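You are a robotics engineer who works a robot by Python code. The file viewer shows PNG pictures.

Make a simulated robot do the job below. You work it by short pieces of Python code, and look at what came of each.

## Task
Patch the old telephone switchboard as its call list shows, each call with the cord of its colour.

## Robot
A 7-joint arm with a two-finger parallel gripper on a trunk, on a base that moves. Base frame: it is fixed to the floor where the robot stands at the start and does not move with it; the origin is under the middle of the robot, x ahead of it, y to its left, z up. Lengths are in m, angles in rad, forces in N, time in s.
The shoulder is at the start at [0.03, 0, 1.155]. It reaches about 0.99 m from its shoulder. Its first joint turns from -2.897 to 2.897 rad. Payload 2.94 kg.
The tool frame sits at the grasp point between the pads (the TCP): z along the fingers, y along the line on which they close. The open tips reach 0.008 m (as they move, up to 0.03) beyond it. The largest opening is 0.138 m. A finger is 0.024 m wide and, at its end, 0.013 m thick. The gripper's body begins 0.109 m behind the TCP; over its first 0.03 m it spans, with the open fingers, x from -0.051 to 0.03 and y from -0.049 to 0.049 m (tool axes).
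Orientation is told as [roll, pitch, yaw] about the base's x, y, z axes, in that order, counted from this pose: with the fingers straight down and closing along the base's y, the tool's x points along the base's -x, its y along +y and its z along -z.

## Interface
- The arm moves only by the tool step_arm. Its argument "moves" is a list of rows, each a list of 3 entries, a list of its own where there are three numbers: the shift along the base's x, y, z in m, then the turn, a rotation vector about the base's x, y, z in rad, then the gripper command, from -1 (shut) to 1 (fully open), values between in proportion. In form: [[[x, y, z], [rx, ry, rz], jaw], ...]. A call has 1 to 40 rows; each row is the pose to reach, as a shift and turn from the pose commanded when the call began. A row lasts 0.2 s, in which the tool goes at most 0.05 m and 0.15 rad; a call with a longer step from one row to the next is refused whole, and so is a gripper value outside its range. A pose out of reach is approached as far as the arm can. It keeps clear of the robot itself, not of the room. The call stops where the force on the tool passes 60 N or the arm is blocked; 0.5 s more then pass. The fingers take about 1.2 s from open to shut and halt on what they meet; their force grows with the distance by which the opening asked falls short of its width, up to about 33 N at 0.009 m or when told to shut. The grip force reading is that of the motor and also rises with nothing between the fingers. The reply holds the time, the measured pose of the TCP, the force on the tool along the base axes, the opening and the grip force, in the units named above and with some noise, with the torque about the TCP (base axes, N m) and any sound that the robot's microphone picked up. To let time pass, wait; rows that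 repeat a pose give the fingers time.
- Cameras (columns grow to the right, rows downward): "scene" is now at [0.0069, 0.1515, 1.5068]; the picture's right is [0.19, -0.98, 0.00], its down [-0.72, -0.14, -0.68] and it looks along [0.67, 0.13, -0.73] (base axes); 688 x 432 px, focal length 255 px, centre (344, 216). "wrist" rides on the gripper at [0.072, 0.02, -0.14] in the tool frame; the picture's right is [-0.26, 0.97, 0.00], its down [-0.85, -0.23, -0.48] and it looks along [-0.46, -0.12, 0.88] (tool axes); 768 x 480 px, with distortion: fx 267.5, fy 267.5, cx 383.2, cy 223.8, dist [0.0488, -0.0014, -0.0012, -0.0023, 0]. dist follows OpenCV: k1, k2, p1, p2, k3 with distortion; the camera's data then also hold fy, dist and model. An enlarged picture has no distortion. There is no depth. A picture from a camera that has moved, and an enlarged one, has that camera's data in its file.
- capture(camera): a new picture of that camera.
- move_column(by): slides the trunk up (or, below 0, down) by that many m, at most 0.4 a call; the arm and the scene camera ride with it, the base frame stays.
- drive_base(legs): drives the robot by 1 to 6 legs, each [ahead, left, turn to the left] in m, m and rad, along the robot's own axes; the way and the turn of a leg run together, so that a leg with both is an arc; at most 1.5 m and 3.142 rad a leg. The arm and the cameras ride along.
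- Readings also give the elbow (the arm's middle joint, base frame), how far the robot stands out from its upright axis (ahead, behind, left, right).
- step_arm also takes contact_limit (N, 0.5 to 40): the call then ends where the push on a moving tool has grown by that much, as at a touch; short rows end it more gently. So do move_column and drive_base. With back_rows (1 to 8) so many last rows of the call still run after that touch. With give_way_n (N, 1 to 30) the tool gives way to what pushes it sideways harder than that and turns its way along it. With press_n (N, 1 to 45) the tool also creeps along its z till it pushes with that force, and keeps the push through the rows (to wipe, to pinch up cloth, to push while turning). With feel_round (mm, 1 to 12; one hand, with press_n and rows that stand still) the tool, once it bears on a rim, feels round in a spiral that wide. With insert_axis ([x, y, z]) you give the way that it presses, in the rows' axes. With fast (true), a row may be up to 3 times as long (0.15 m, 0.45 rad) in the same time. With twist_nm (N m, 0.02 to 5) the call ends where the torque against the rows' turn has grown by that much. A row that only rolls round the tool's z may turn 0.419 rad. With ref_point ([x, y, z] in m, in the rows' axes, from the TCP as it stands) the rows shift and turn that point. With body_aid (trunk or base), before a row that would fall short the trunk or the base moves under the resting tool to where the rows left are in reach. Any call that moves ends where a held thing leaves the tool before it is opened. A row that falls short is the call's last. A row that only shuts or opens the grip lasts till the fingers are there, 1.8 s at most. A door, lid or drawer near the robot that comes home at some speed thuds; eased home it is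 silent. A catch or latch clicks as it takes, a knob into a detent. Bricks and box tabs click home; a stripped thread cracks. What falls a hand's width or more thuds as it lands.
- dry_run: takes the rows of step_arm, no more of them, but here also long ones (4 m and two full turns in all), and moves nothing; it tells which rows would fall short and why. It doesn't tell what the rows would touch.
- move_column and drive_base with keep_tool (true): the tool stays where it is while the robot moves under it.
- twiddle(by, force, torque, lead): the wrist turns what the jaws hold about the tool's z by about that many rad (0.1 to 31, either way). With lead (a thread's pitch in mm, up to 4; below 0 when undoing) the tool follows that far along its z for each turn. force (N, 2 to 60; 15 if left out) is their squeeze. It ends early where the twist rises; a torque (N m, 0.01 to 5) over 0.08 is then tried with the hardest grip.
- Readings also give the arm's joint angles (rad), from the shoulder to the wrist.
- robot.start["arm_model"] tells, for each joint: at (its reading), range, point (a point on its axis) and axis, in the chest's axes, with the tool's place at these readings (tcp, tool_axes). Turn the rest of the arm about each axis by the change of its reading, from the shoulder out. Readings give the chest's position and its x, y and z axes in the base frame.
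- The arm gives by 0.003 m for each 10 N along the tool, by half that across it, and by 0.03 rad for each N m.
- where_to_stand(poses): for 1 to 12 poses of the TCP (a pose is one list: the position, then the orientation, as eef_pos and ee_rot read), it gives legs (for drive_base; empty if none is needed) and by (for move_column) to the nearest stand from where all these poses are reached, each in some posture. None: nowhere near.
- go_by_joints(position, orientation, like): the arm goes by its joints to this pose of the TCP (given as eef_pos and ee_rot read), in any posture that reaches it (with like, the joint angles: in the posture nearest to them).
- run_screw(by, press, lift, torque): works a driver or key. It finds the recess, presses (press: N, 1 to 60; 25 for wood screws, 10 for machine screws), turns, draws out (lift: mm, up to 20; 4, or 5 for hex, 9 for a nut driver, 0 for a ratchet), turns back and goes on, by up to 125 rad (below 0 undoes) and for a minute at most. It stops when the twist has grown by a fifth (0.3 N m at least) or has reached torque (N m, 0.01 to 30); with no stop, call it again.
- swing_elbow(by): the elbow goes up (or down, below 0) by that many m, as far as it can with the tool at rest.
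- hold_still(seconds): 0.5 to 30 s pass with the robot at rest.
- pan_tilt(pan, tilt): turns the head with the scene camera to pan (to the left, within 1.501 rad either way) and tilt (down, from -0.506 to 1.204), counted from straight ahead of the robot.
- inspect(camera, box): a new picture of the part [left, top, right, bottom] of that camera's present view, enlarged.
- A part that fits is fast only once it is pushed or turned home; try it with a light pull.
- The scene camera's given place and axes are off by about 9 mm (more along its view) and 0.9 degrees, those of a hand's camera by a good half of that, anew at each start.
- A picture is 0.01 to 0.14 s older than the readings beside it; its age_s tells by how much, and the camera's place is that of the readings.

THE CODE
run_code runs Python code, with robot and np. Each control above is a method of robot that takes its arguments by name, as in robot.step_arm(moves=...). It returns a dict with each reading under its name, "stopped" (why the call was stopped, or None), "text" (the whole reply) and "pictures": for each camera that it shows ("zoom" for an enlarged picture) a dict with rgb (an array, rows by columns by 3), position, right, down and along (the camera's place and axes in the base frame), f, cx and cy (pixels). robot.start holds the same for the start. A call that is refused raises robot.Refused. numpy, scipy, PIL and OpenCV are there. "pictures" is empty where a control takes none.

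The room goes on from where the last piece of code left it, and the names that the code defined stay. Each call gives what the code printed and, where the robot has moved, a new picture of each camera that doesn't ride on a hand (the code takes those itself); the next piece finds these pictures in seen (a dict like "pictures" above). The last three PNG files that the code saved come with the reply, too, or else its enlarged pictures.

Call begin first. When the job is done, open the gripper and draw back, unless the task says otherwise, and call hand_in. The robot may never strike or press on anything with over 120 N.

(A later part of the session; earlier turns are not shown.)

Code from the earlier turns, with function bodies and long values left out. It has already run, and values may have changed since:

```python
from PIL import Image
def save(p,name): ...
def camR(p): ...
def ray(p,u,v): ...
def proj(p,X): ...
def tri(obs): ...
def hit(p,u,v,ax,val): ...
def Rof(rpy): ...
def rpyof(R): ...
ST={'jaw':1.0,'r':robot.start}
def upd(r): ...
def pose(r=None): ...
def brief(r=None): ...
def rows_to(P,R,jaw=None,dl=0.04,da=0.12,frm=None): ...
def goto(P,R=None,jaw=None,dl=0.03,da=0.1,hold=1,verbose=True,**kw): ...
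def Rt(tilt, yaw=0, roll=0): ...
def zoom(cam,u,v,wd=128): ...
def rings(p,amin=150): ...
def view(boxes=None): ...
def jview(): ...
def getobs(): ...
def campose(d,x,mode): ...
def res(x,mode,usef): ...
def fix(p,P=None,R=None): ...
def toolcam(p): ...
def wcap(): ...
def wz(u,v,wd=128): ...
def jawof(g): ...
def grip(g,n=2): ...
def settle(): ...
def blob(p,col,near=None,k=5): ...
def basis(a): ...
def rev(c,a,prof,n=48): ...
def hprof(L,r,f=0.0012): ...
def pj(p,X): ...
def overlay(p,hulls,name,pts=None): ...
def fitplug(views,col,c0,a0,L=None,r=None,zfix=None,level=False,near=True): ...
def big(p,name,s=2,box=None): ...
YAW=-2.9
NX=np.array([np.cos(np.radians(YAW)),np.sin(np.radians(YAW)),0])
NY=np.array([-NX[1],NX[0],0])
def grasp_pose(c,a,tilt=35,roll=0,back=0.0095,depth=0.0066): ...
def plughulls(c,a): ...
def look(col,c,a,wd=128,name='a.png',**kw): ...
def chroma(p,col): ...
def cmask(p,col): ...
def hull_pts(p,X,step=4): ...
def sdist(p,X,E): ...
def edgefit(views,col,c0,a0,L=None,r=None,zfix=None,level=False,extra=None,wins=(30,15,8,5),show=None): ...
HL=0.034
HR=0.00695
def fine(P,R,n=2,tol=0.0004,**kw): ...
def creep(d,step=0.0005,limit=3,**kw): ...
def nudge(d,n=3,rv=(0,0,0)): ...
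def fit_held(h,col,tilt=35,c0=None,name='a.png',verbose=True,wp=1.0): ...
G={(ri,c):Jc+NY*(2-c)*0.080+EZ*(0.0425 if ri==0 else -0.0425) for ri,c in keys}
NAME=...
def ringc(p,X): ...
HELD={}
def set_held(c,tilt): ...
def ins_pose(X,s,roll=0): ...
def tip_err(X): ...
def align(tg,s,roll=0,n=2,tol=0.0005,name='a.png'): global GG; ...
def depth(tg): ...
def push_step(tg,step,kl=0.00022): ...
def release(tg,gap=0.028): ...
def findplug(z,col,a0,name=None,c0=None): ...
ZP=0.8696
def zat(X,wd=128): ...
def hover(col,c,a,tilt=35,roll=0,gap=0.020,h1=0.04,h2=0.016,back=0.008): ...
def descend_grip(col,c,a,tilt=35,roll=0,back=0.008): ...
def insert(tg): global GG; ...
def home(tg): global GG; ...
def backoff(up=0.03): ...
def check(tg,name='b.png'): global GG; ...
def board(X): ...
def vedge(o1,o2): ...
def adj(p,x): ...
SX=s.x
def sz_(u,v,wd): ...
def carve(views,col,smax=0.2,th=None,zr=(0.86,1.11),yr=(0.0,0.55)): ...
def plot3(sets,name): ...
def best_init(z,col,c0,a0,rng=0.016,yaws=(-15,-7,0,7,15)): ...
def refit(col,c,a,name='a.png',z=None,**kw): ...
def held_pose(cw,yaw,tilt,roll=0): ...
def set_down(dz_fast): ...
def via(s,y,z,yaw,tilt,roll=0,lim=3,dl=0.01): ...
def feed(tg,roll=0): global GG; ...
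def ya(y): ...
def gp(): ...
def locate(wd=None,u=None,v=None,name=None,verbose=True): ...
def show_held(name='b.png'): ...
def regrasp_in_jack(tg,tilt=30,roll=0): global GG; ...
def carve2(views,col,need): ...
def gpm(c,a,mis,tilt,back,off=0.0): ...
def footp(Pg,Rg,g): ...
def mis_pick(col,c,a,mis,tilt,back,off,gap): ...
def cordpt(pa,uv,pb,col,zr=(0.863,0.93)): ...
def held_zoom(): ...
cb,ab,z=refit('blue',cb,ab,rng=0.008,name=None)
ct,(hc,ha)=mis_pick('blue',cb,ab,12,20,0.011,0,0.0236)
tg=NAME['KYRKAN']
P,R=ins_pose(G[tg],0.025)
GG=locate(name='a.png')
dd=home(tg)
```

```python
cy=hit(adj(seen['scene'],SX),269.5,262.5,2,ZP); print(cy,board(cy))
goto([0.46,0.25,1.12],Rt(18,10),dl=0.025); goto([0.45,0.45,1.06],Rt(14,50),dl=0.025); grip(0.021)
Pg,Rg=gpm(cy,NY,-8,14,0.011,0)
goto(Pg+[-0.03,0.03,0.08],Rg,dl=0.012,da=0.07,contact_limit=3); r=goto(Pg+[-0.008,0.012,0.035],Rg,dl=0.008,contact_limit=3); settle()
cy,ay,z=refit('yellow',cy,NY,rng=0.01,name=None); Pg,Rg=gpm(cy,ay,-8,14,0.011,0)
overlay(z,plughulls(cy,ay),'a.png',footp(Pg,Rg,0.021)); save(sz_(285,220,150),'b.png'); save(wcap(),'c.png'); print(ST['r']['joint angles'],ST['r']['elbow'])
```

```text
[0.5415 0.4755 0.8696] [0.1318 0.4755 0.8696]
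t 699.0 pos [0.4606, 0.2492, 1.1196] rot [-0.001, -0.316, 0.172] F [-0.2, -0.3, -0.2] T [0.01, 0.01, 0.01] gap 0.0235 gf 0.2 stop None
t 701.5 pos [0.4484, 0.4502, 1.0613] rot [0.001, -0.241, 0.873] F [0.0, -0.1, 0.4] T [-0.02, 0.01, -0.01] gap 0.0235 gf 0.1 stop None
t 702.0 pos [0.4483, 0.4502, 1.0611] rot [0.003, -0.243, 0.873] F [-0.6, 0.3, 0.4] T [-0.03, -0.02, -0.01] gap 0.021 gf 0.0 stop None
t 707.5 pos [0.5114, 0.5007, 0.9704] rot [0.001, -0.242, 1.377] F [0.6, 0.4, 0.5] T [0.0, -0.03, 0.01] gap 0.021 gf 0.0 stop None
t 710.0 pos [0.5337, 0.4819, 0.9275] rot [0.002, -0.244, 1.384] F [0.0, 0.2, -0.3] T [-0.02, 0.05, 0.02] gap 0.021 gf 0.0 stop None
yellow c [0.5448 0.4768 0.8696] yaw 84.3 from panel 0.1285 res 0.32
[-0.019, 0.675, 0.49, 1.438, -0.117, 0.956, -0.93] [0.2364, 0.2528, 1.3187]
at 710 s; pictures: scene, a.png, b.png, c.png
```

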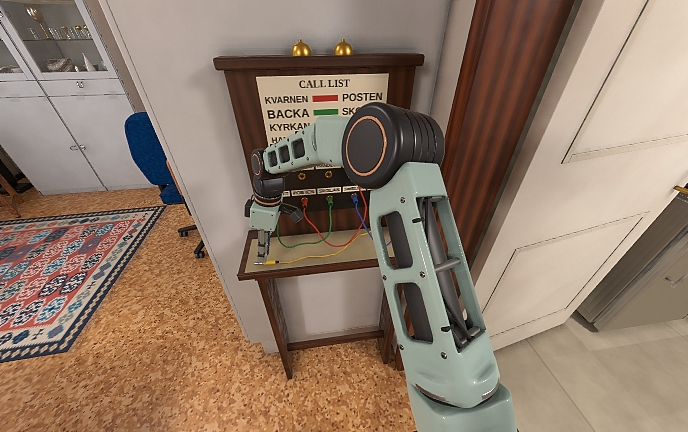

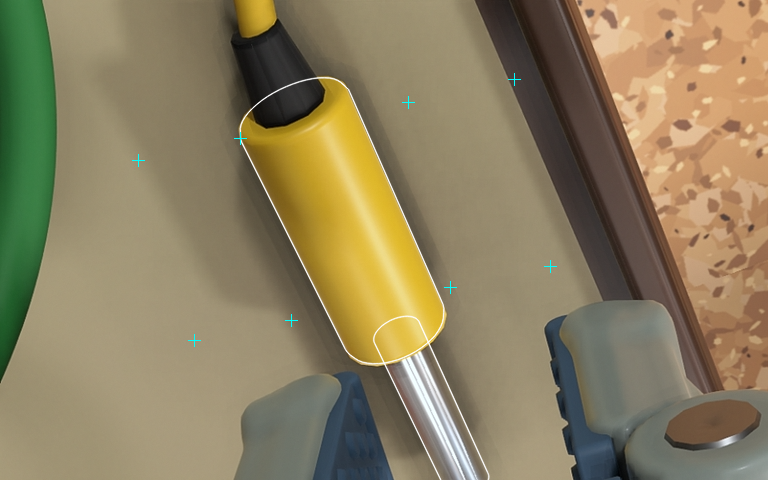

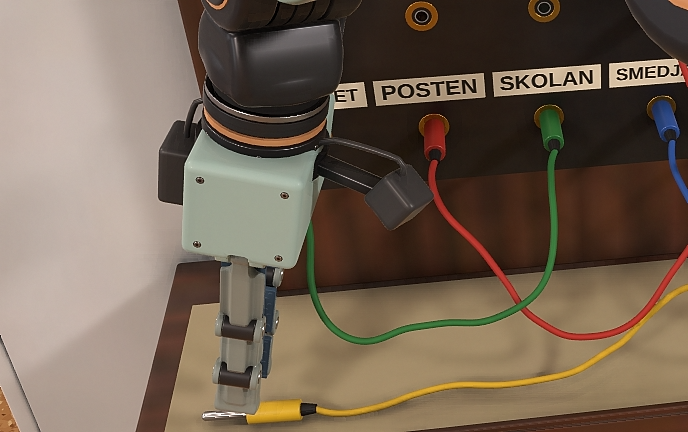

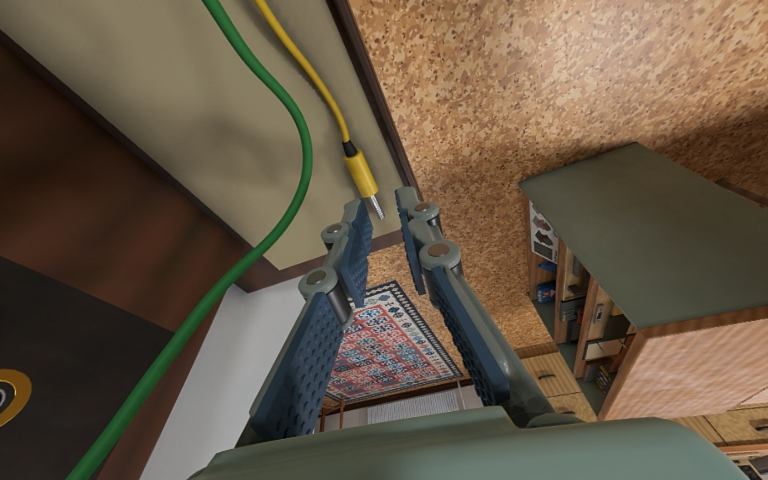

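```python
ct,(hc,ha)=mis_pick('yellow',cy,ay,-8,14,0.011,0,0.021)
set_held([-0.001,-0.0008,0.0232],14); tg=NAME['HANDELN']
via(0.135,0.473,0.893,76,14,dl=0.005); via(0.19,0.445,0.90,60,14); via(0.22,0.39,0.94,25,14); via(0.215,0.32,1.02,YAW,14); settle()
save(sz_(335,235,220),'c.png'); save(wcap(),'a.png')
```

```text
t 712.9 pos [0.542, 0.4714, 0.9049] rot [-0.006, -0.244, 1.33] F [-0.7, -0.7, -1.1] T [0.03, 0.0, -0.03] gap 0.021 gf 0.0 stop None
yellow c [0.5449 0.477  0.8696] yaw 84.4 from panel 0.1285 res 0.48
t 716.2 pos [0.5436, 0.4717, 0.8922] rot [-0.006, -0.244, 1.33] F [-0.5, 0.1, -0.5] T [-0.03, 0.0, -0.02] gap 0.021 gf 0.2 stop None
t 718.5 pos [0.5422, 0.4713, 0.8917] rot [-0.006, -0.244, 1.33] F [0.5, -0.4, 0.2] T [-0.01, 0.03, -0.01] gap 0.021 gf 0.1 stop stopped in row 9: the force on the tool changed by as much as was asked; the commanded pose now lies on the row's line, as far along as the tool got
[-1.9663 -1.247   1.0514] [0.09, 0.03, 0.09]
pos [0.5423, 0.4698, 0.8918] meanF [0.14, 0.04, -0.15] T [-0.02, -0.02, 0.03] gap 0.021 None
t 720.9 pos [0.5423, 0.4698, 0.8919] rot [-0.006, -0.245, 1.33] F [0.2, -0.7, -0.2] T [0.01, -0.02, -0.05] gap 0.0158 gf 0.1 stop None
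t 722.1 pos [0.5423, 0.4698, 0.8918] rot [-0.006, -0.244, 1.33] F [-0.4, -0.1, 0.2] T [0.01, 0.0, -0.02] gap 0.0141 gf 32.5 stop None
[0.02, 0.09, 0.29]
prior [-0.002  -0.0007  0.0234]
held c [-0.0029 -0.001   0.0275] a [-0.986   0.0241  0.1649] tilt 9.5 tip [-0.0492  0.0002  0.0352] res 0.07 n 119
t 724.2 pos [0.5369, 0.4683, 0.9158] rot [0.003, -0.243, 1.327] F [0.2, 0.5, 0.2] T [0.05, 0.01, -0.01] gap 0.0141 gf 32.5 stop None
t 727.3 pos [0.4783, 0.4402, 0.9233] rot [0.0, -0.248, 1.046] F [0.0, 0.6, 0.2] T [0.02, 0.0, 0.02] gap 0.0141 gf 32.3 stop None
t 730.7 pos [0.4418, 0.3892, 0.9619] rot [0.001, -0.244, 0.438] F [-0.6, -0.3, 0.4] T [0.0, -0.01, 0.01] gap 0.0141 gf 32.3 stop None
t 735.3 pos [0.4427, 0.3215, 1.0414] rot [-0.002, -0.243, -0.053] F [-0.2, -0.3, 0.5] T [0.0, 0.02, 0.02] gap 0.0141 gf 32.4 stop None
at 736 s; pictures: scene, b.png, c.png, a.png
```

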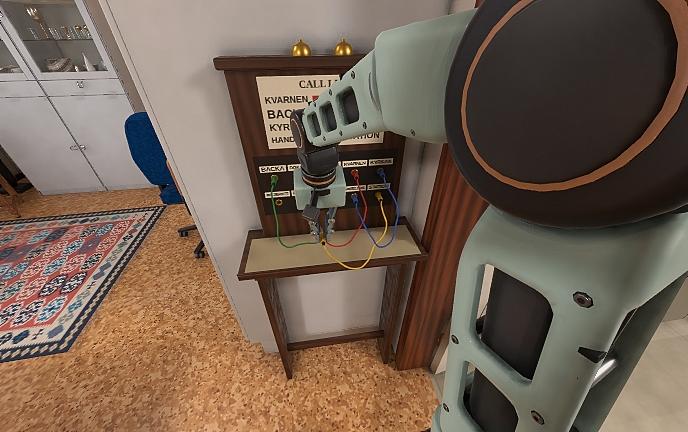

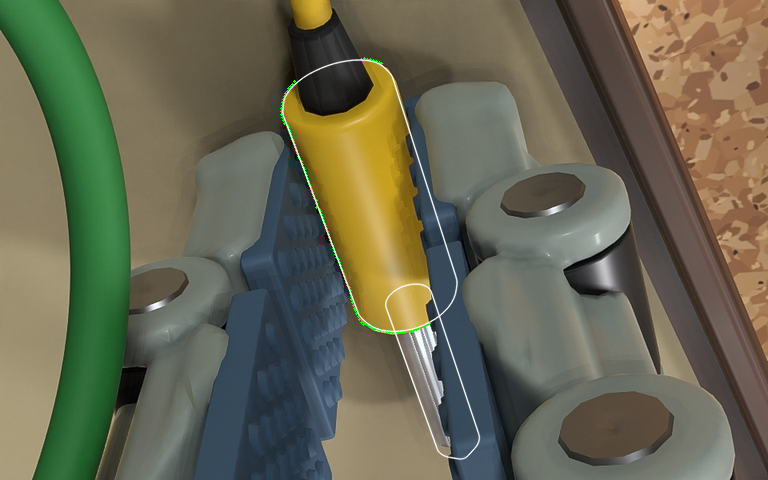

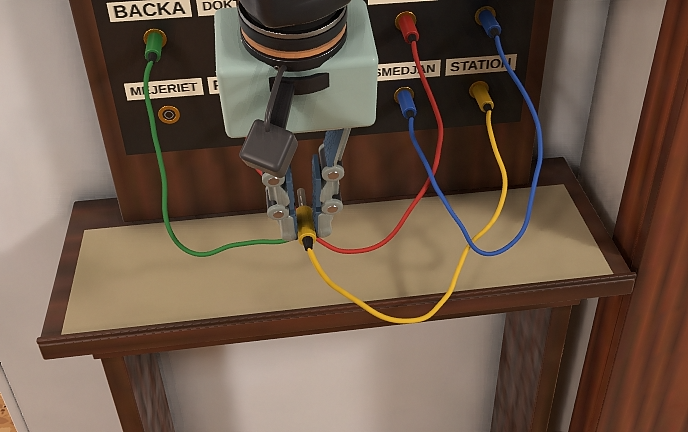

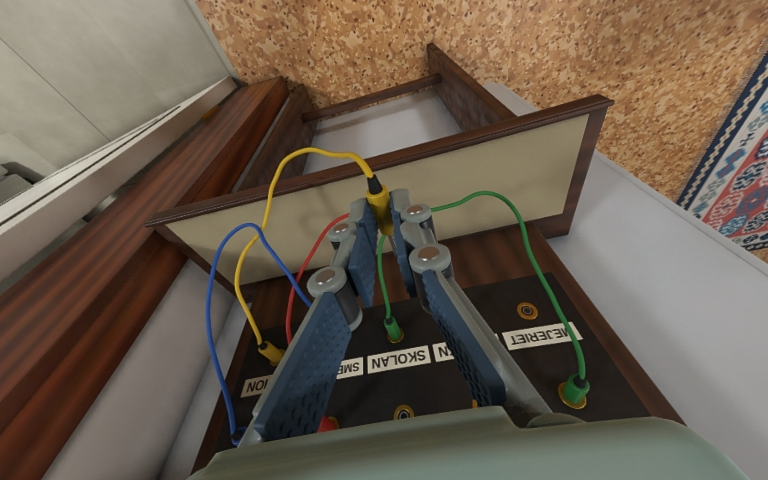

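```python
via(0.15,0.28,1.08,YAW,14)
P,R=ins_pose(G[tg],0.025); r=goto(P,R,dl=0.008,contact_limit=3); r=settle(); print(r['mean force'])
GG=locate(name='a.png'); tip_err(GG[tg]); show_held('b.png'); save(sz_(330,215,200),'c.png')
```

```text
t 740.1 pos [0.5078, 0.2803, 1.1022] rot [-0.002, -0.242, -0.051] F [-0.1, 0.6, -0.3] T [0.01, -0.01, 0.01] gap 0.0141 gf 32.9 stop None
t 743.7 pos [0.5857, 0.2737, 1.1047] rot [0.004, -0.253, -0.054] F [-1.0, 0.0, -0.9] T [-0.02, 0.01, 0.03] gap 0.0141 gf 32.3 stop None
[-0.27, 0.21, -0.18]
edges [47 64 27 17 42 64 40  0 32 49] shift mm [ 0.34 -1.11 -0.44] rot [-0.0002  0.002  -0.0001] res px 0.25
tip: out 24.5 left -0.2 up 1.7 mm; axis left -0.1 up 0.5 deg
at 744 s; pictures: scene, a.png, b.png, c.png
```

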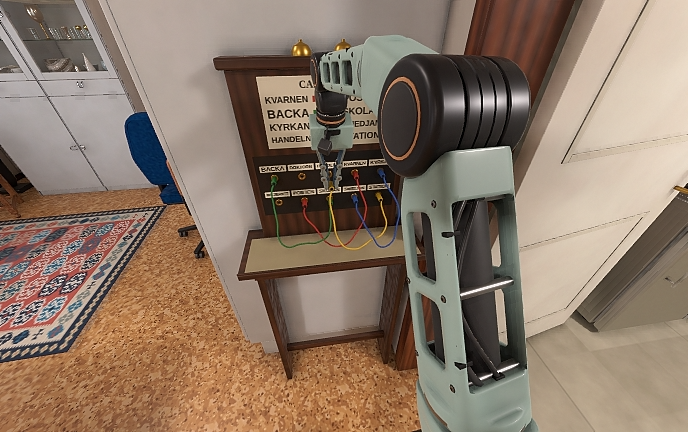

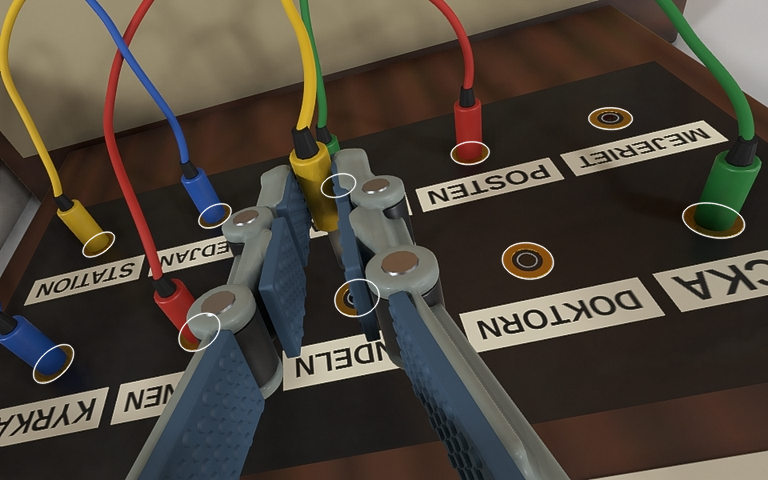

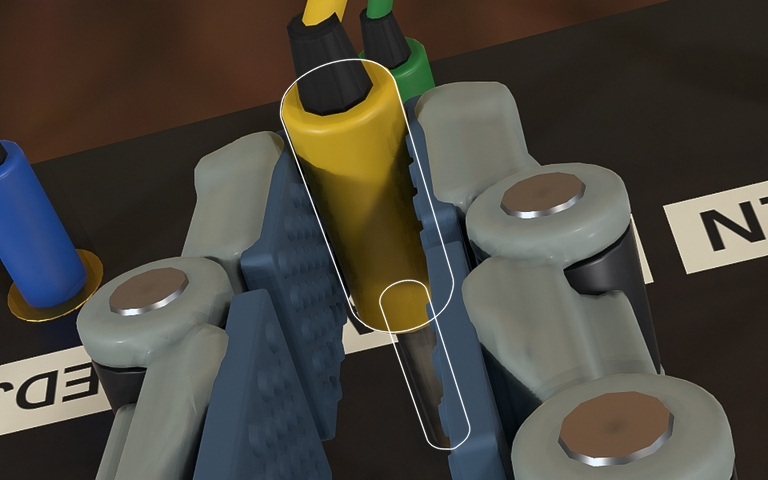

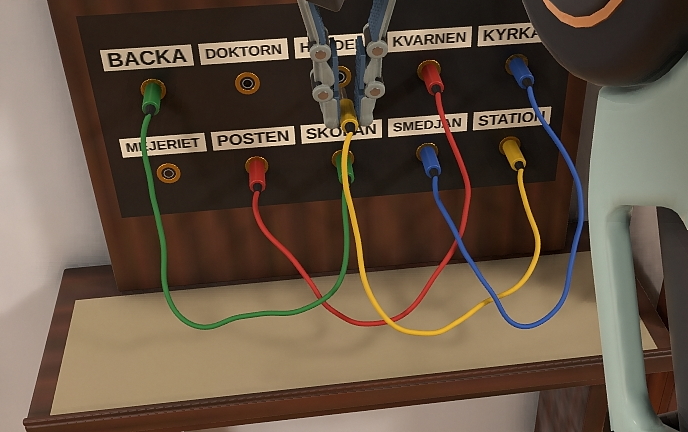

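```python
HELD['tip'][1]+=0.0007
dd=feed(tg)
if dd>0.004:
    for i in range(8):
        f=push_step(tg,0.0025)
        if depth(tg)>0.018 or f>6: break
    GG=locate(); tip_err(GG[tg]); save(held_zoom(),'c.png')
```

```text
edges [47 64 25 25 42 64 39  0 37 49] shift mm [ 1.08 -0.26 -1.15] rot [0.0008 0.0036 0.0003] res px 0.25
tip: out 5.9 left -0.6 up -0.7 mm; axis left 0.2 up -0.2 deg
tip: out 5.9 left -0.6 up -0.7 mm; axis left 0.2 up -0.2 deg
pos [0.6072, 0.2727, 1.1042] meanF [0.04, 0.0, -0.1] T [0.02, -0.02, 0.03] gap 0.0141 None
edges [47 64 27 33 39 64 43  3 38 49] shift mm [-0.23 -0.8  -0.33] rot [0.0009 0.0031 0.0005] res px 0.25
tip: out 2.4 left 0.5 up 0.1 mm; axis left 0.2 up -0.2 deg
pos [0.6088, 0.2728, 1.1032] meanF [0.3, -0.02, -0.15] T [-0.04, -0.01, 0.0] gap 0.0141 None
edges [47 63 27 32 41 64 44  6 36 45] shift mm [ 0.39 -0.46 -1.26] rot [0.0008 0.0038 0.0004] res px 0.25
tip: out 1.4 left 0.3 up 0.0 mm; axis left 0.2 up -0.2 deg
tip: out 1.4 left 0.3 up 0.0 mm; axis left 0.2 up -0.2 deg
depth 1.2 Fax -0.3 Fleft 0.1 Fup -0.2 gap 0.0141 [-0.02, 0.01, 0.01] None []
depth 1.6 Fax 0.0 Fleft 0.2 Fup -0.1 gap 0.0141 [0.03, -0.01, 0.0] None []
depth 1.8 Fax 2.7 Fleft -0.9 Fup 1.2 gap 0.0141 [-0.02, -0.03, -0.03] None []
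depth 4.8 Fax 2.0 Fleft -0.0 Fup 2.5 gap 0.0141 [0.01, -0.08, 0.01] None []
depth 8.1 Fax 0.0 Fleft 0.7 Fup -0.2 gap 0.0141 [0.04, 0.0, 0.07] None []
depth 7.9 Fax -0.1 Fleft 0.6 Fup -0.1 gap 0.0141 [0.04, -0.04, 0.0] None []
edges [46 64 26 47 42 64 47 17 35 45] shift mm [-0.18 -0.25 -0.87] rot [0.0025 0.0021 0.0014] res px 0.25
tip: out -8.5 left 0.0 up 1.1 mm; axis left 0.2 up -0.1 deg
depth 10.9 Fax 0.9 Fleft 0.8 Fup 0.3 gap 0.0141 [0.05, 0.03, 0.1] None []
depth 11.9 Fax 3.0 Fleft 1.9 Fup -0.1 gap 0.0141 [0.08, 0.09, 0.1] None []
depth 13.9 Fax 2.7 Fleft 1.7 Fup 0.1 gap 0.0141 [0.04, 0.09, 0.07] None []
depth 18.7 Fax 2.4 Fleft 1.0 Fup -1.1 gap 0.0141 [0.03, 0.1, 0.05] None []
edges [47 64 23 47 39 64 40 24 36 45] shift mm [ 2.27 -0.72  0.29] rot [0.001  0.0046 0.0004] res px 0.25
tip: out -16.1 left 0.2 up 1.1 mm; axis left 0.2 up -0.7 deg
at 761 s; pictures: scene, a.png, b.png, c.png
```

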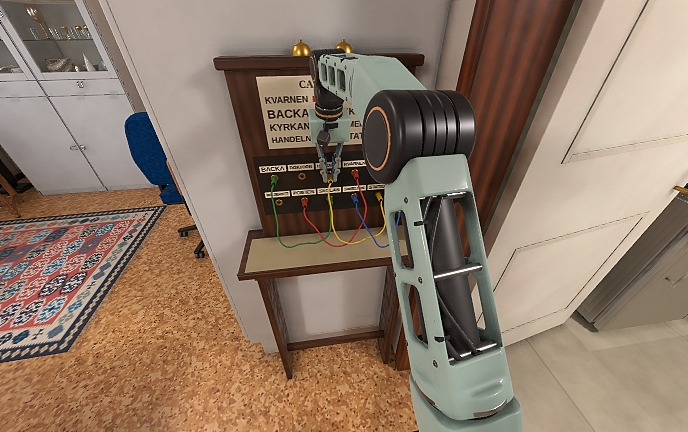

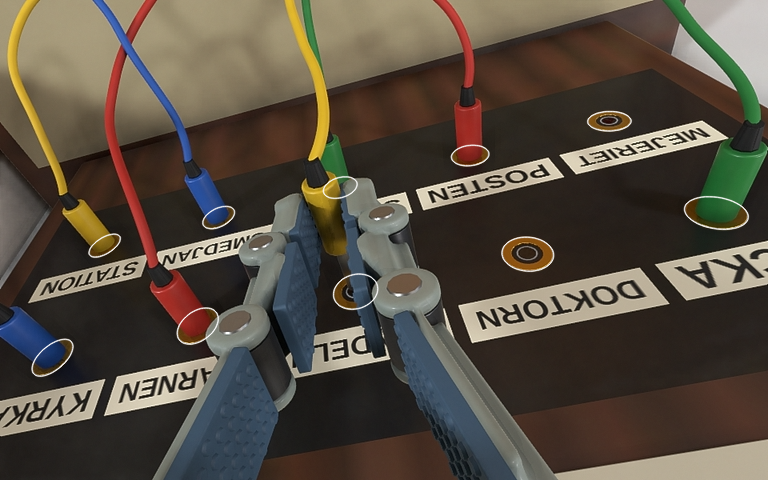

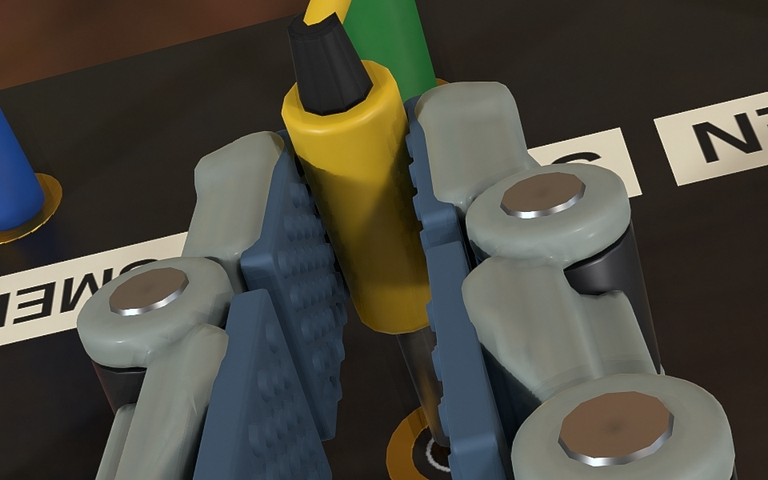

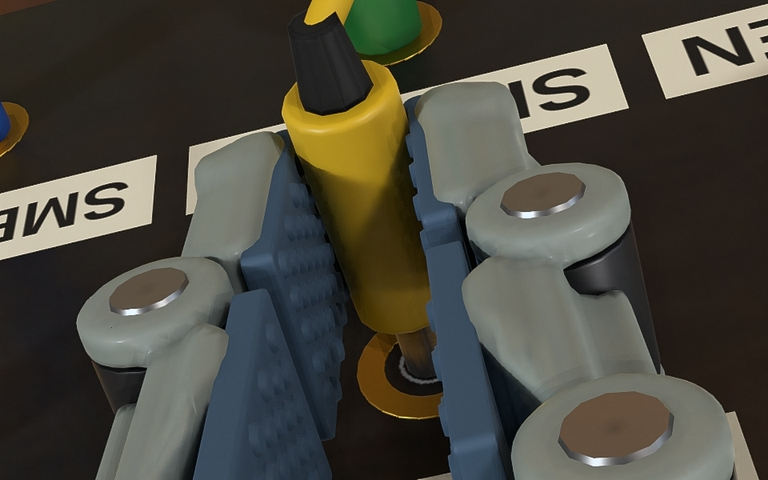

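```python
push_step(tg,0.002); push_step(tg,0.002); GG=locate(); tip_err(GG[tg])
regrasp_in_jack(tg,28)
dd=home(tg)
if dd>0.028:
    release(tg,0.024); backoff(); check(tg); save(sz_(330,225,200),'a.png')
```

```text
depth 15.0 Fax 4.4 Fleft 1.2 Fup -0.1 gap 0.0141 [0.03, 0.14, 0.03] None []
depth 16.1 Fax 7.0 Fleft 0.2 Fup -0.1 gap 0.0141 [-0.01, 0.16, -0.01] None []
edges [46 64 19 47 38 64 41 23 34 49] shift mm [ 0.44 -0.73  0.57] rot [-0.0001  0.0034  0.0002] res px 0.25
tip: out -18.0 left 0.2 up 1.1 mm; axis left 0.1 up -0.7 deg
depth 18.0 Fax 2.7 Fleft 1.3 Fup -1.3 gap 0.0141 [0.02, 0.15, 0.03] None []
depth 18.0 Fax 2.6 Fleft 0.3 Fup -0.4 gap 0.0141 [0.01, 0.07, -0.03] None []
depth 17.9 Fax 0.7 Fleft 0.6 Fup -0.2 gap 0.0141 [0.0, 0.04, -0.03] None []
t 766.6 pos [0.6283, 0.2714, 1.1062] rot [0.003, -0.238, -0.049] F [-0.2, -0.8, 0.9] T [-0.01, 0.02, -0.01] gap 0.0197 gf 0.0 stop None
edges [46 64 29 47 39 64 42 23 35 43] shift mm [ 0.36 -0.55  0.49] rot [0.003  0.0044 0.    ] res px 0.25
t 769.3 pos [0.6223, 0.2731, 1.1003] rot [-0.005, -0.487, -0.045] F [-0.5, -0.3, -0.5] T [0.04, 0.04, 0.02] gap 0.0197 gf 0.1 stop None
edges [48 64 24 46 41 64 42 39 39 49] shift mm [ 0.21 -0.63 -0.52] rot [0.0002 0.003  0.0015] res px 0.25
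in tool [-0.0021 -0.0011  0.0223]
t 771.0 pos [0.6222, 0.2727, 1.1] rot [-0.004, -0.489, -0.048] F [-0.8, -0.5, 0.1] T [-0.03, 0.03, -0.01] gap 0.0139 gf 32.8 stop None
[-0.38, -0.5, -0.15]
edges [48 64 18 46 42 64 40 39 38 48] shift mm [ 0.37 -0.61 -0.41] rot [0.0011 0.0007 0.0005] res px 0.25
tip: out -18.0 left -0.2 up -0.2 mm; axis left 0.0 up 0.0 deg
depth 18.0 Fax 5.3 Fleft -1.5 Fup 1.0 gap 0.0139 [-0.04, 0.05, -0.09] None []
depth 17.4 Fax 8.4 Fleft -1.5 Fup 1.2 gap 0.0139 [-0.03, 0.1, -0.08] None []
depth 21.8 Fax 8.5 Fleft -1.0 Fup 0.3 gap 0.0139 [-0.01, 0.12, -0.05] None []
depth 25.7 Fax 8.2 Fleft -1.2 Fup -0.1 gap 0.0139 [-0.02, 0.15, -0.05] None []
depth 28.2 Fax 8.2 Fleft -1.4 Fup -0.0 gap 0.0139 [-0.04, 0.14, -0.08] None ['heard: snap']
depth 28.9 Fax 8.8 Fleft -1.0 Fup 0.4 gap 0.0139 [-0.03, 0.17, -0.07] None []
depth 29.0 Fax 12.9 Fleft -0.1 Fup 0.5 gap 0.0139 [0.02, 0.18, -0.03] None []
depth 28.9 Fax 17.0 Fleft 0.5 Fup 0.4 gap 0.0139 [0.02, 0.23, -0.04] None []
edges [46 64 12 46 38 64 42 40 39 49] shift mm [-0.18 -0.67 -0.01] rot [-0.0013  0.0024  0.0003] res px 0.25
tip: out -29.4 left -0.4 up -0.5 mm; axis left 0.1 up -0.9 deg
depth 29.4 Fax 8.7 Fleft 1.3 Fup -0.2 gap 0.0139 [-0.02, 0.19, 0.03] None []
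depth 29.3 Fax 2.6 Fleft 0.0 Fup -0.2 gap 0.0139 [-0.02, 0.1, -0.04] None []
depth 29.3 Fax 2.4 Fleft -0.0 Fup -0.5 gap 0.0139 [0.04, 0.06, -0.03] None []
depth 29.4 Fax 1.1 Fleft 0.3 Fup -2.6 gap 0.0139 [0.02, 0.22, -0.02] None []
t 787.4 pos [0.6332, 0.2715, 1.1029] rot [-0.008, -0.488, -0.045] F [-0.1, 0.3, 0.6] T [0.01, -0.02, 0.01] gap 0.0236 gf 0.0 stop None
t 789.4 pos [0.6138, 0.2729, 1.1261] rot [-0.008, -0.488, -0.045] F [-0.8, 0.7, 0.2] T [-0.01, 0.0, 0.0] gap 0.0236 gf 0.0 stop None
t 790.6 pos [0.5632, 0.2757, 1.1372] rot [-0.008, -0.495, -0.046] F [-0.2, -0.1, -0.1] T [0.01, 0.01, -0.04] gap 0.0236 gf 0.0 stop None
edges [47 64 29 15 40 64 44 40 39 49] shift mm [ 0.28  0.79 -0.65] rot [-0.0003  0.0019 -0.    ] res px 0.25
at 791 s; pictures: scene, c.png, b.png, a.png
```

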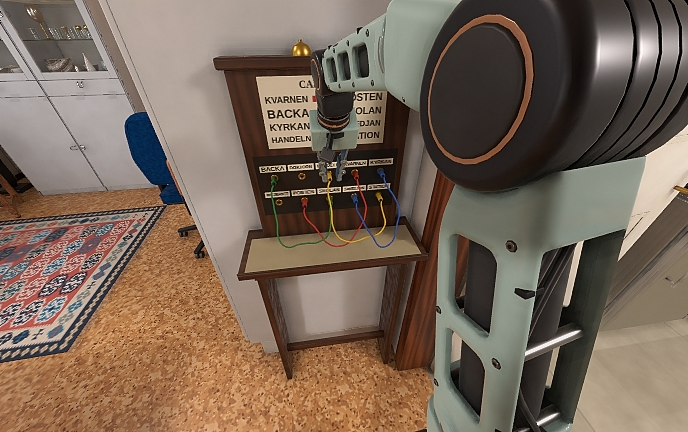

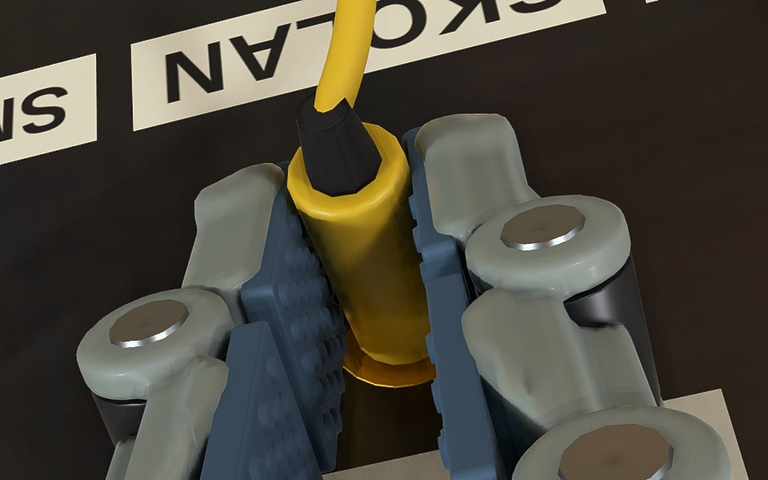

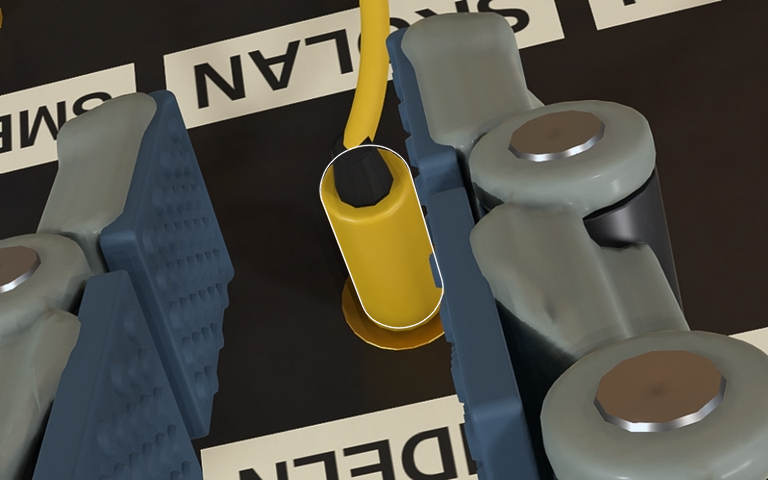

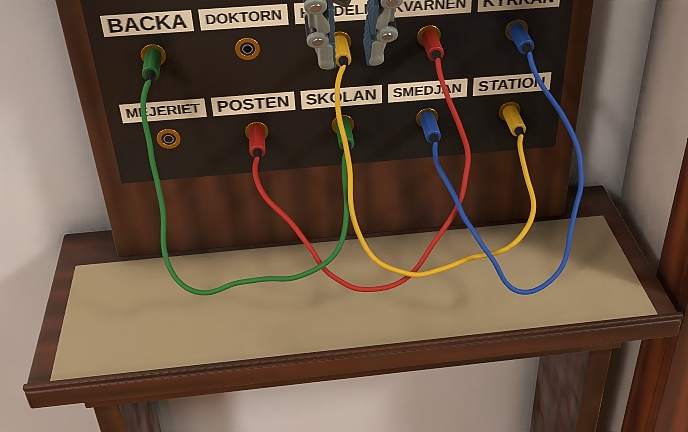

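```python
goto([0.51,0.27,1.17],Rt(18,YAW),dl=0.015); grip(0.138); upd(robot.hold_still(seconds=3)); GG=locate()
CALLS={'KVARNEN':'red','POSTEN':'red','BACKA':'green','SKOLAN':'green','KYRKAN':'blue','SMEDJAN':'blue','HANDELN':'yellow','STATION':'yellow'}
tiles=[]
for n,col in CALLS.items():
    X=GG[NAME[n]]-NX*0.017; z=zat(X,128)
    def extra(c,a): d=c-X; return np.r_[d@NY/2e-5,d[2]/2e-5,(a@NY)/0.003,a[2]/0.003]
    c,a,L,r_,e=edgefit([z],col,X,NX,L=HL,r=HR,extra=extra,wins=(10,6,4))
    print(n,col,'stands out by %.1f mm'%(-(c-X)@NX*1e3),'res %.2f'%e)
    overlay(z,[plughulls(X,NX)[0]],'t.tmp.png'); u,v=pj(z,X)[0]; im=Image.open('t.tmp.png').crop((int(u-150),int(v-150),int(u+150),int(v+150))); tiles.append(np.array(im))
Image.fromarray(np.vstack([np.hstack(tiles[:4]),np.hstack(tiles[4:])])).save('a.png')
import os; os.remove('t.tmp.png'); save(wcap(),'b.png')
```

```text
t 792.8 pos [0.5099, 0.2687, 1.1711] rot [0.003, -0.315, -0.057] F [-0.3, -0.2, -0.3] T [0.01, 0.02, -0.02] gap 0.0236 gf 0.1 stop None
t 794.1 pos [0.5099, 0.2689, 1.171] rot [0.003, -0.315, -0.057] F [0.0, 0.5, 0.3] T [-0.02, 0.03, 0.0] gap 0.1373 gf 0.1 stop None
edges [ 0 64 49 46  0  0 18 36 39  0] shift mm [-0.35  0.07  0.46] rot [0.0015 0.0017 0.0018] res px 0.26
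KVARNEN red stands out by 0.5 mm res 1.03
POSTEN red stands out by 0.3 mm res 1.49
BACKA green stands out by 0.0 mm res 0.00
SKOLAN green stands out by -0.4 mm res 0.21
KYRKAN blue stands out by -0.6 mm res 0.99
SMEDJAN blue stands out by -0.3 mm res 0.52
HANDELN yellow stands out by -0.1 mm res 2.00
STATION yellow stands out by 0.6 mm res 1.49
at 797 s; pictures: scene, a.png, b.png
```

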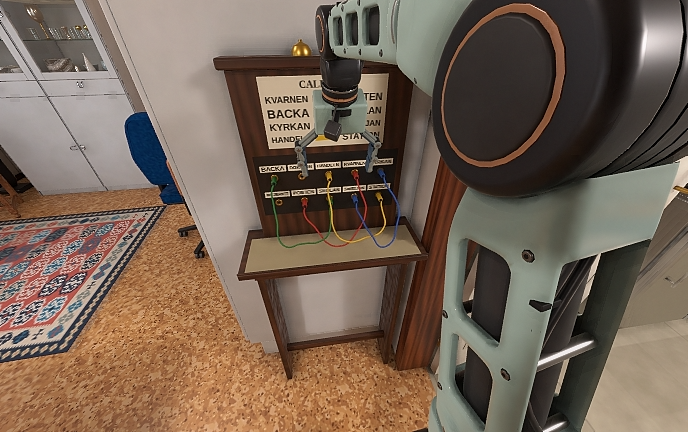

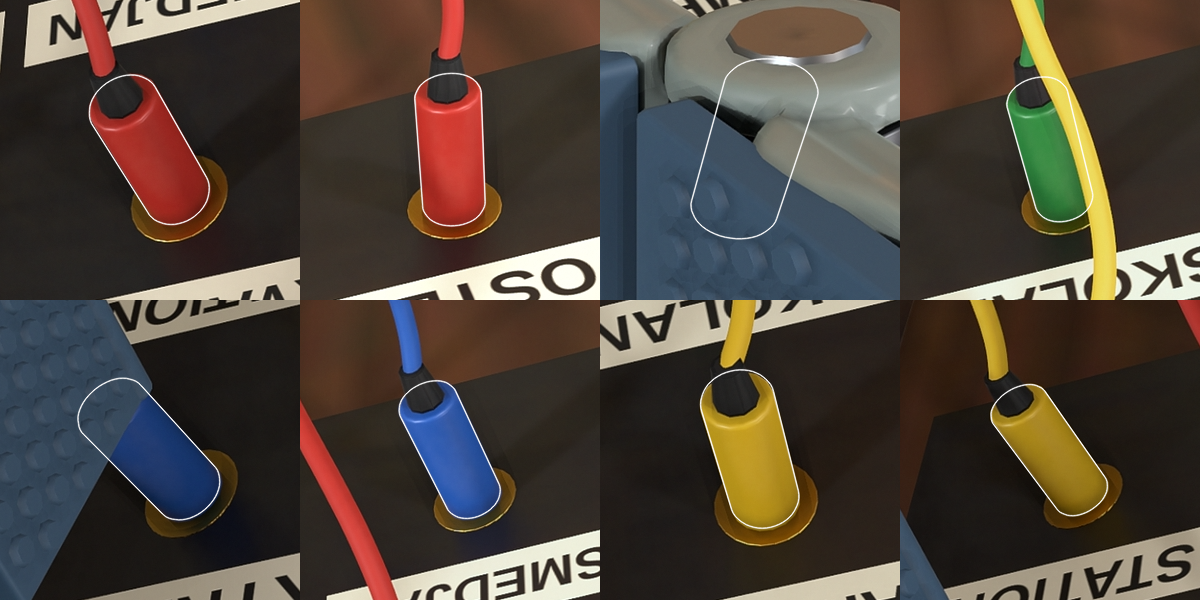

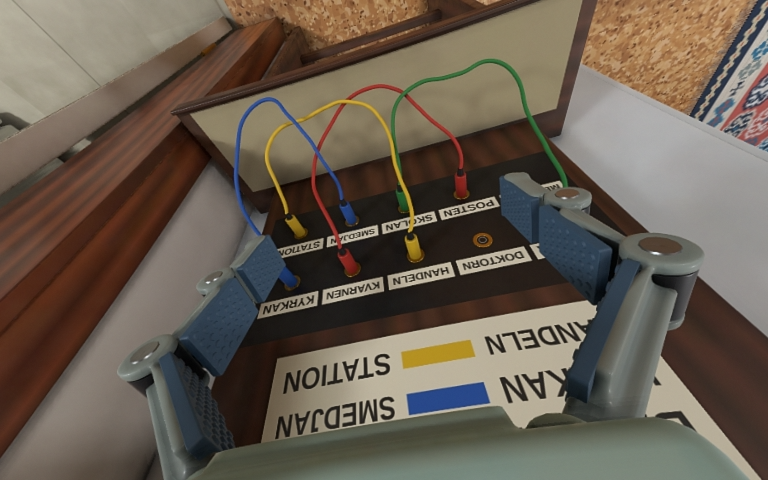

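```python
goto([0.46,0.36,1.17],Rt(18,YAW),dl=0.02); settle(); GG=locate()
def seat(n):
    col=CALLS[n]; X=GG[NAME[n]]-NX*0.017; z=zat(X,128)
    def extra(c,a): d=c-X; return np.r_[d@NY/2e-5,d[2]/2e-5,(a@NY)/0.003,a[2]/0.003]
    c,a,L,r_,e=edgefit([z],col,X,NX,L=HL,r=HR,extra=extra,wins=(10,6,4)); print(n,'stands out by %.1f mm'%(-(c-X)@NX*1e3),'edges',len(ST['E'][0])); return z,X
z,X=seat('BACKA'); overlay(z,[plughulls(X,NX)[0]],'a.png')
goto([0.44,0.18,1.17],Rt(18,YAW),dl=0.02); settle(); GG=locate(); z,X=seat('KYRKAN'); overlay(z,[plughulls(X,NX)[0]],'b.png')
goto([0.37,0.13,1.14],Rt(10,YAW),dl=0.02); r=upd(robot.hold_still(seconds=3)); brief()
save(sz_(325,165,260),'c.png')
```

```text
t 798.8 pos [0.461, 0.3593, 1.1693] rot [0.001, -0.316, -0.05] F [-0.1, -0.9, 0.2] T [0.02, -0.04, 0.04] gap 0.1373 gf 0.0 stop None
Traceback (most recent call last):
  File "code95", line 2, in <module>
    goto([0.46,0.36,1.17],Rt(18,YAW),dl=0.02); settle(); GG=locate()
                                                            ~~~~~~^^
  File "code65", line 5, in locate
    lo=sel.min(0)-28; hi=sel.max(0)+28; wd=min(640,max(hi[0]-lo[0],(hi[1]-lo[1])*1.6)); z=wz(*((lo+hi)/2),wd)
       ~~~~~~~^^^
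ValueError: zero-size array to reduction operation minimum which has no identity
at 799 s; pictures: scene
```

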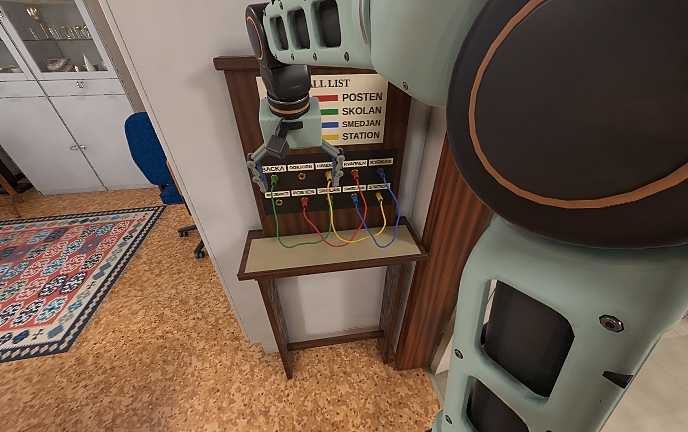

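```python
def seat(n):
    col=CALLS[n]; X=GG[NAME[n]]-NX*0.017; z=zat(X,128)
    def extra(c,a): d=c-X; return np.r_[d@NY/2e-5,d[2]/2e-5,(a@NY)/0.003,a[2]/0.003]
    c,a,L,r_,e=edgefit([z],col,X,NX,L=HL,r=HR,extra=extra,wins=(10,6,4)); print(n,'stands out by %.1f mm'%(-(c-X)@NX*1e3),'edges',len(ST['E'][0])); return z,X
goto([0.525,0.38,1.16],Rt(18,YAW),dl=0.02); settle(); GG=locate(); z,X=seat('BACKA'); overlay(z,[plughulls(X,NX)[0]],'a.png')
goto([0.515,0.18,1.16],Rt(18,YAW),dl=0.02); settle(); GG=locate(); z,X=seat('KYRKAN'); overlay(z,[plughulls(X,NX)[0]],'b.png')
goto([0.37,0.13,1.14],Rt(10,YAW),dl=0.02); r=upd(robot.hold_still(seconds=3)); brief()
save(sz_(325,165,300),'c.png')
```

```text
t 800.5 pos [0.5259, 0.3807, 1.1635] rot [-0.001, -0.31, -0.047] F [-1.6, 0.1, 1.2] T [-0.02, 0.0, 0.01] gap 0.1373 gf 0.0 stop None
edges [46 64 48  0  0 14 43 47  0  0] shift mm [1.35 1.09 0.02] rot [0.0003 0.0032 0.0024] res px 0.27
BACKA stands out by -0.5 mm edges 100
t 803.7 pos [0.5128, 0.1807, 1.1559] rot [-0.005, -0.312, -0.054] F [1.3, 0.3, 0.3] T [-0.02, 0.01, -0.01] gap 0.1373 gf 0.1 stop None
edges [ 0  0 49 46 39  0  0 11 36 49] shift mm [-0.25  1.16 -0.13] rot [0.0014 0.0018 0.0005] res px 0.49
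KYRKAN stands out by -0.4 mm edges 97
t 806.5 pos [0.3711, 0.1296, 1.1413] rot [0.003, -0.18, -0.052] F [-0.7, -0.4, -0.2] T [-0.02, 0.01, 0.0] gap 0.1373 gf 0.0 stop None
t 809.5 pos [0.3713, 0.1296, 1.1413] rot [0.003, -0.18, -0.052] F [0.8, 0.4, 0.1] T [-0.06, 0.02, 0.01] gap 0.1373 gf 0.1 stop None
at 809 s; pictures: scene, a.png, b.png, c.png
```

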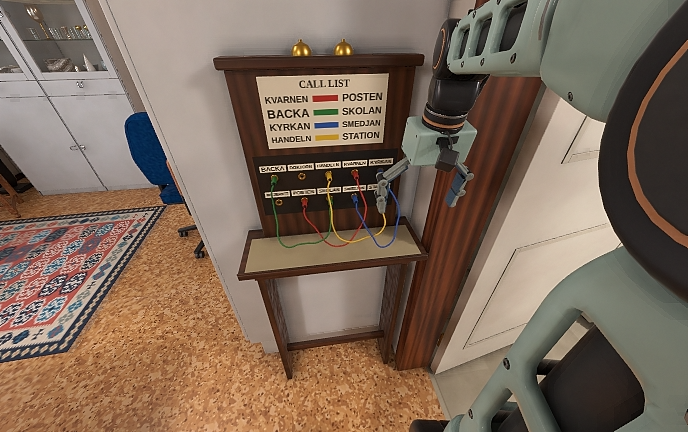

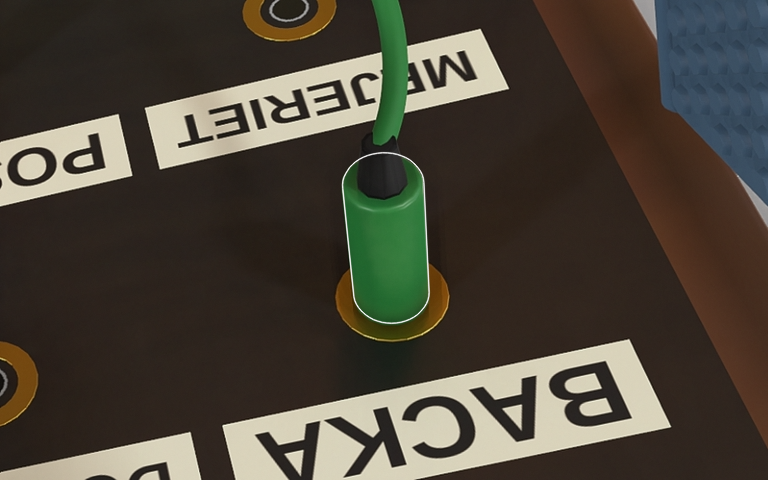

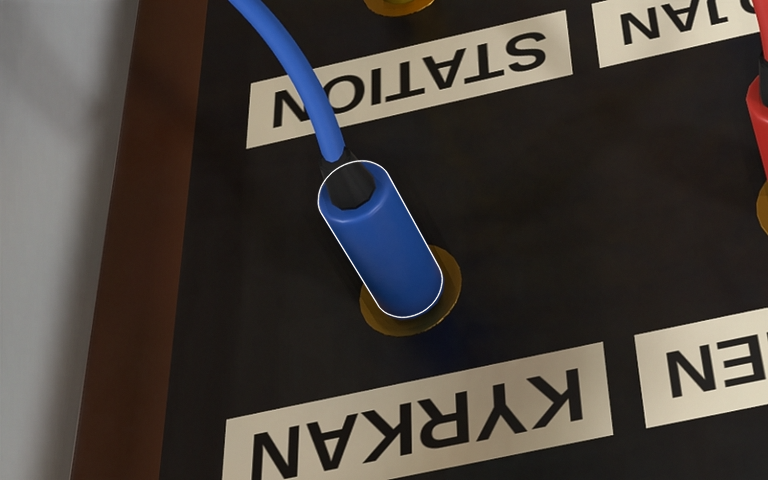

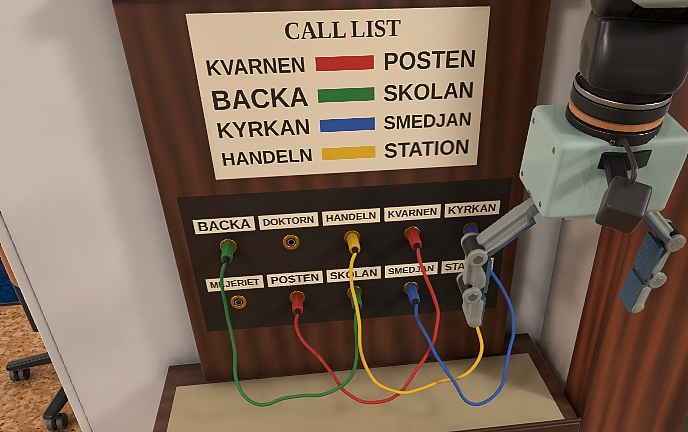

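Request:
hand_in()

```text
Handed in.
```

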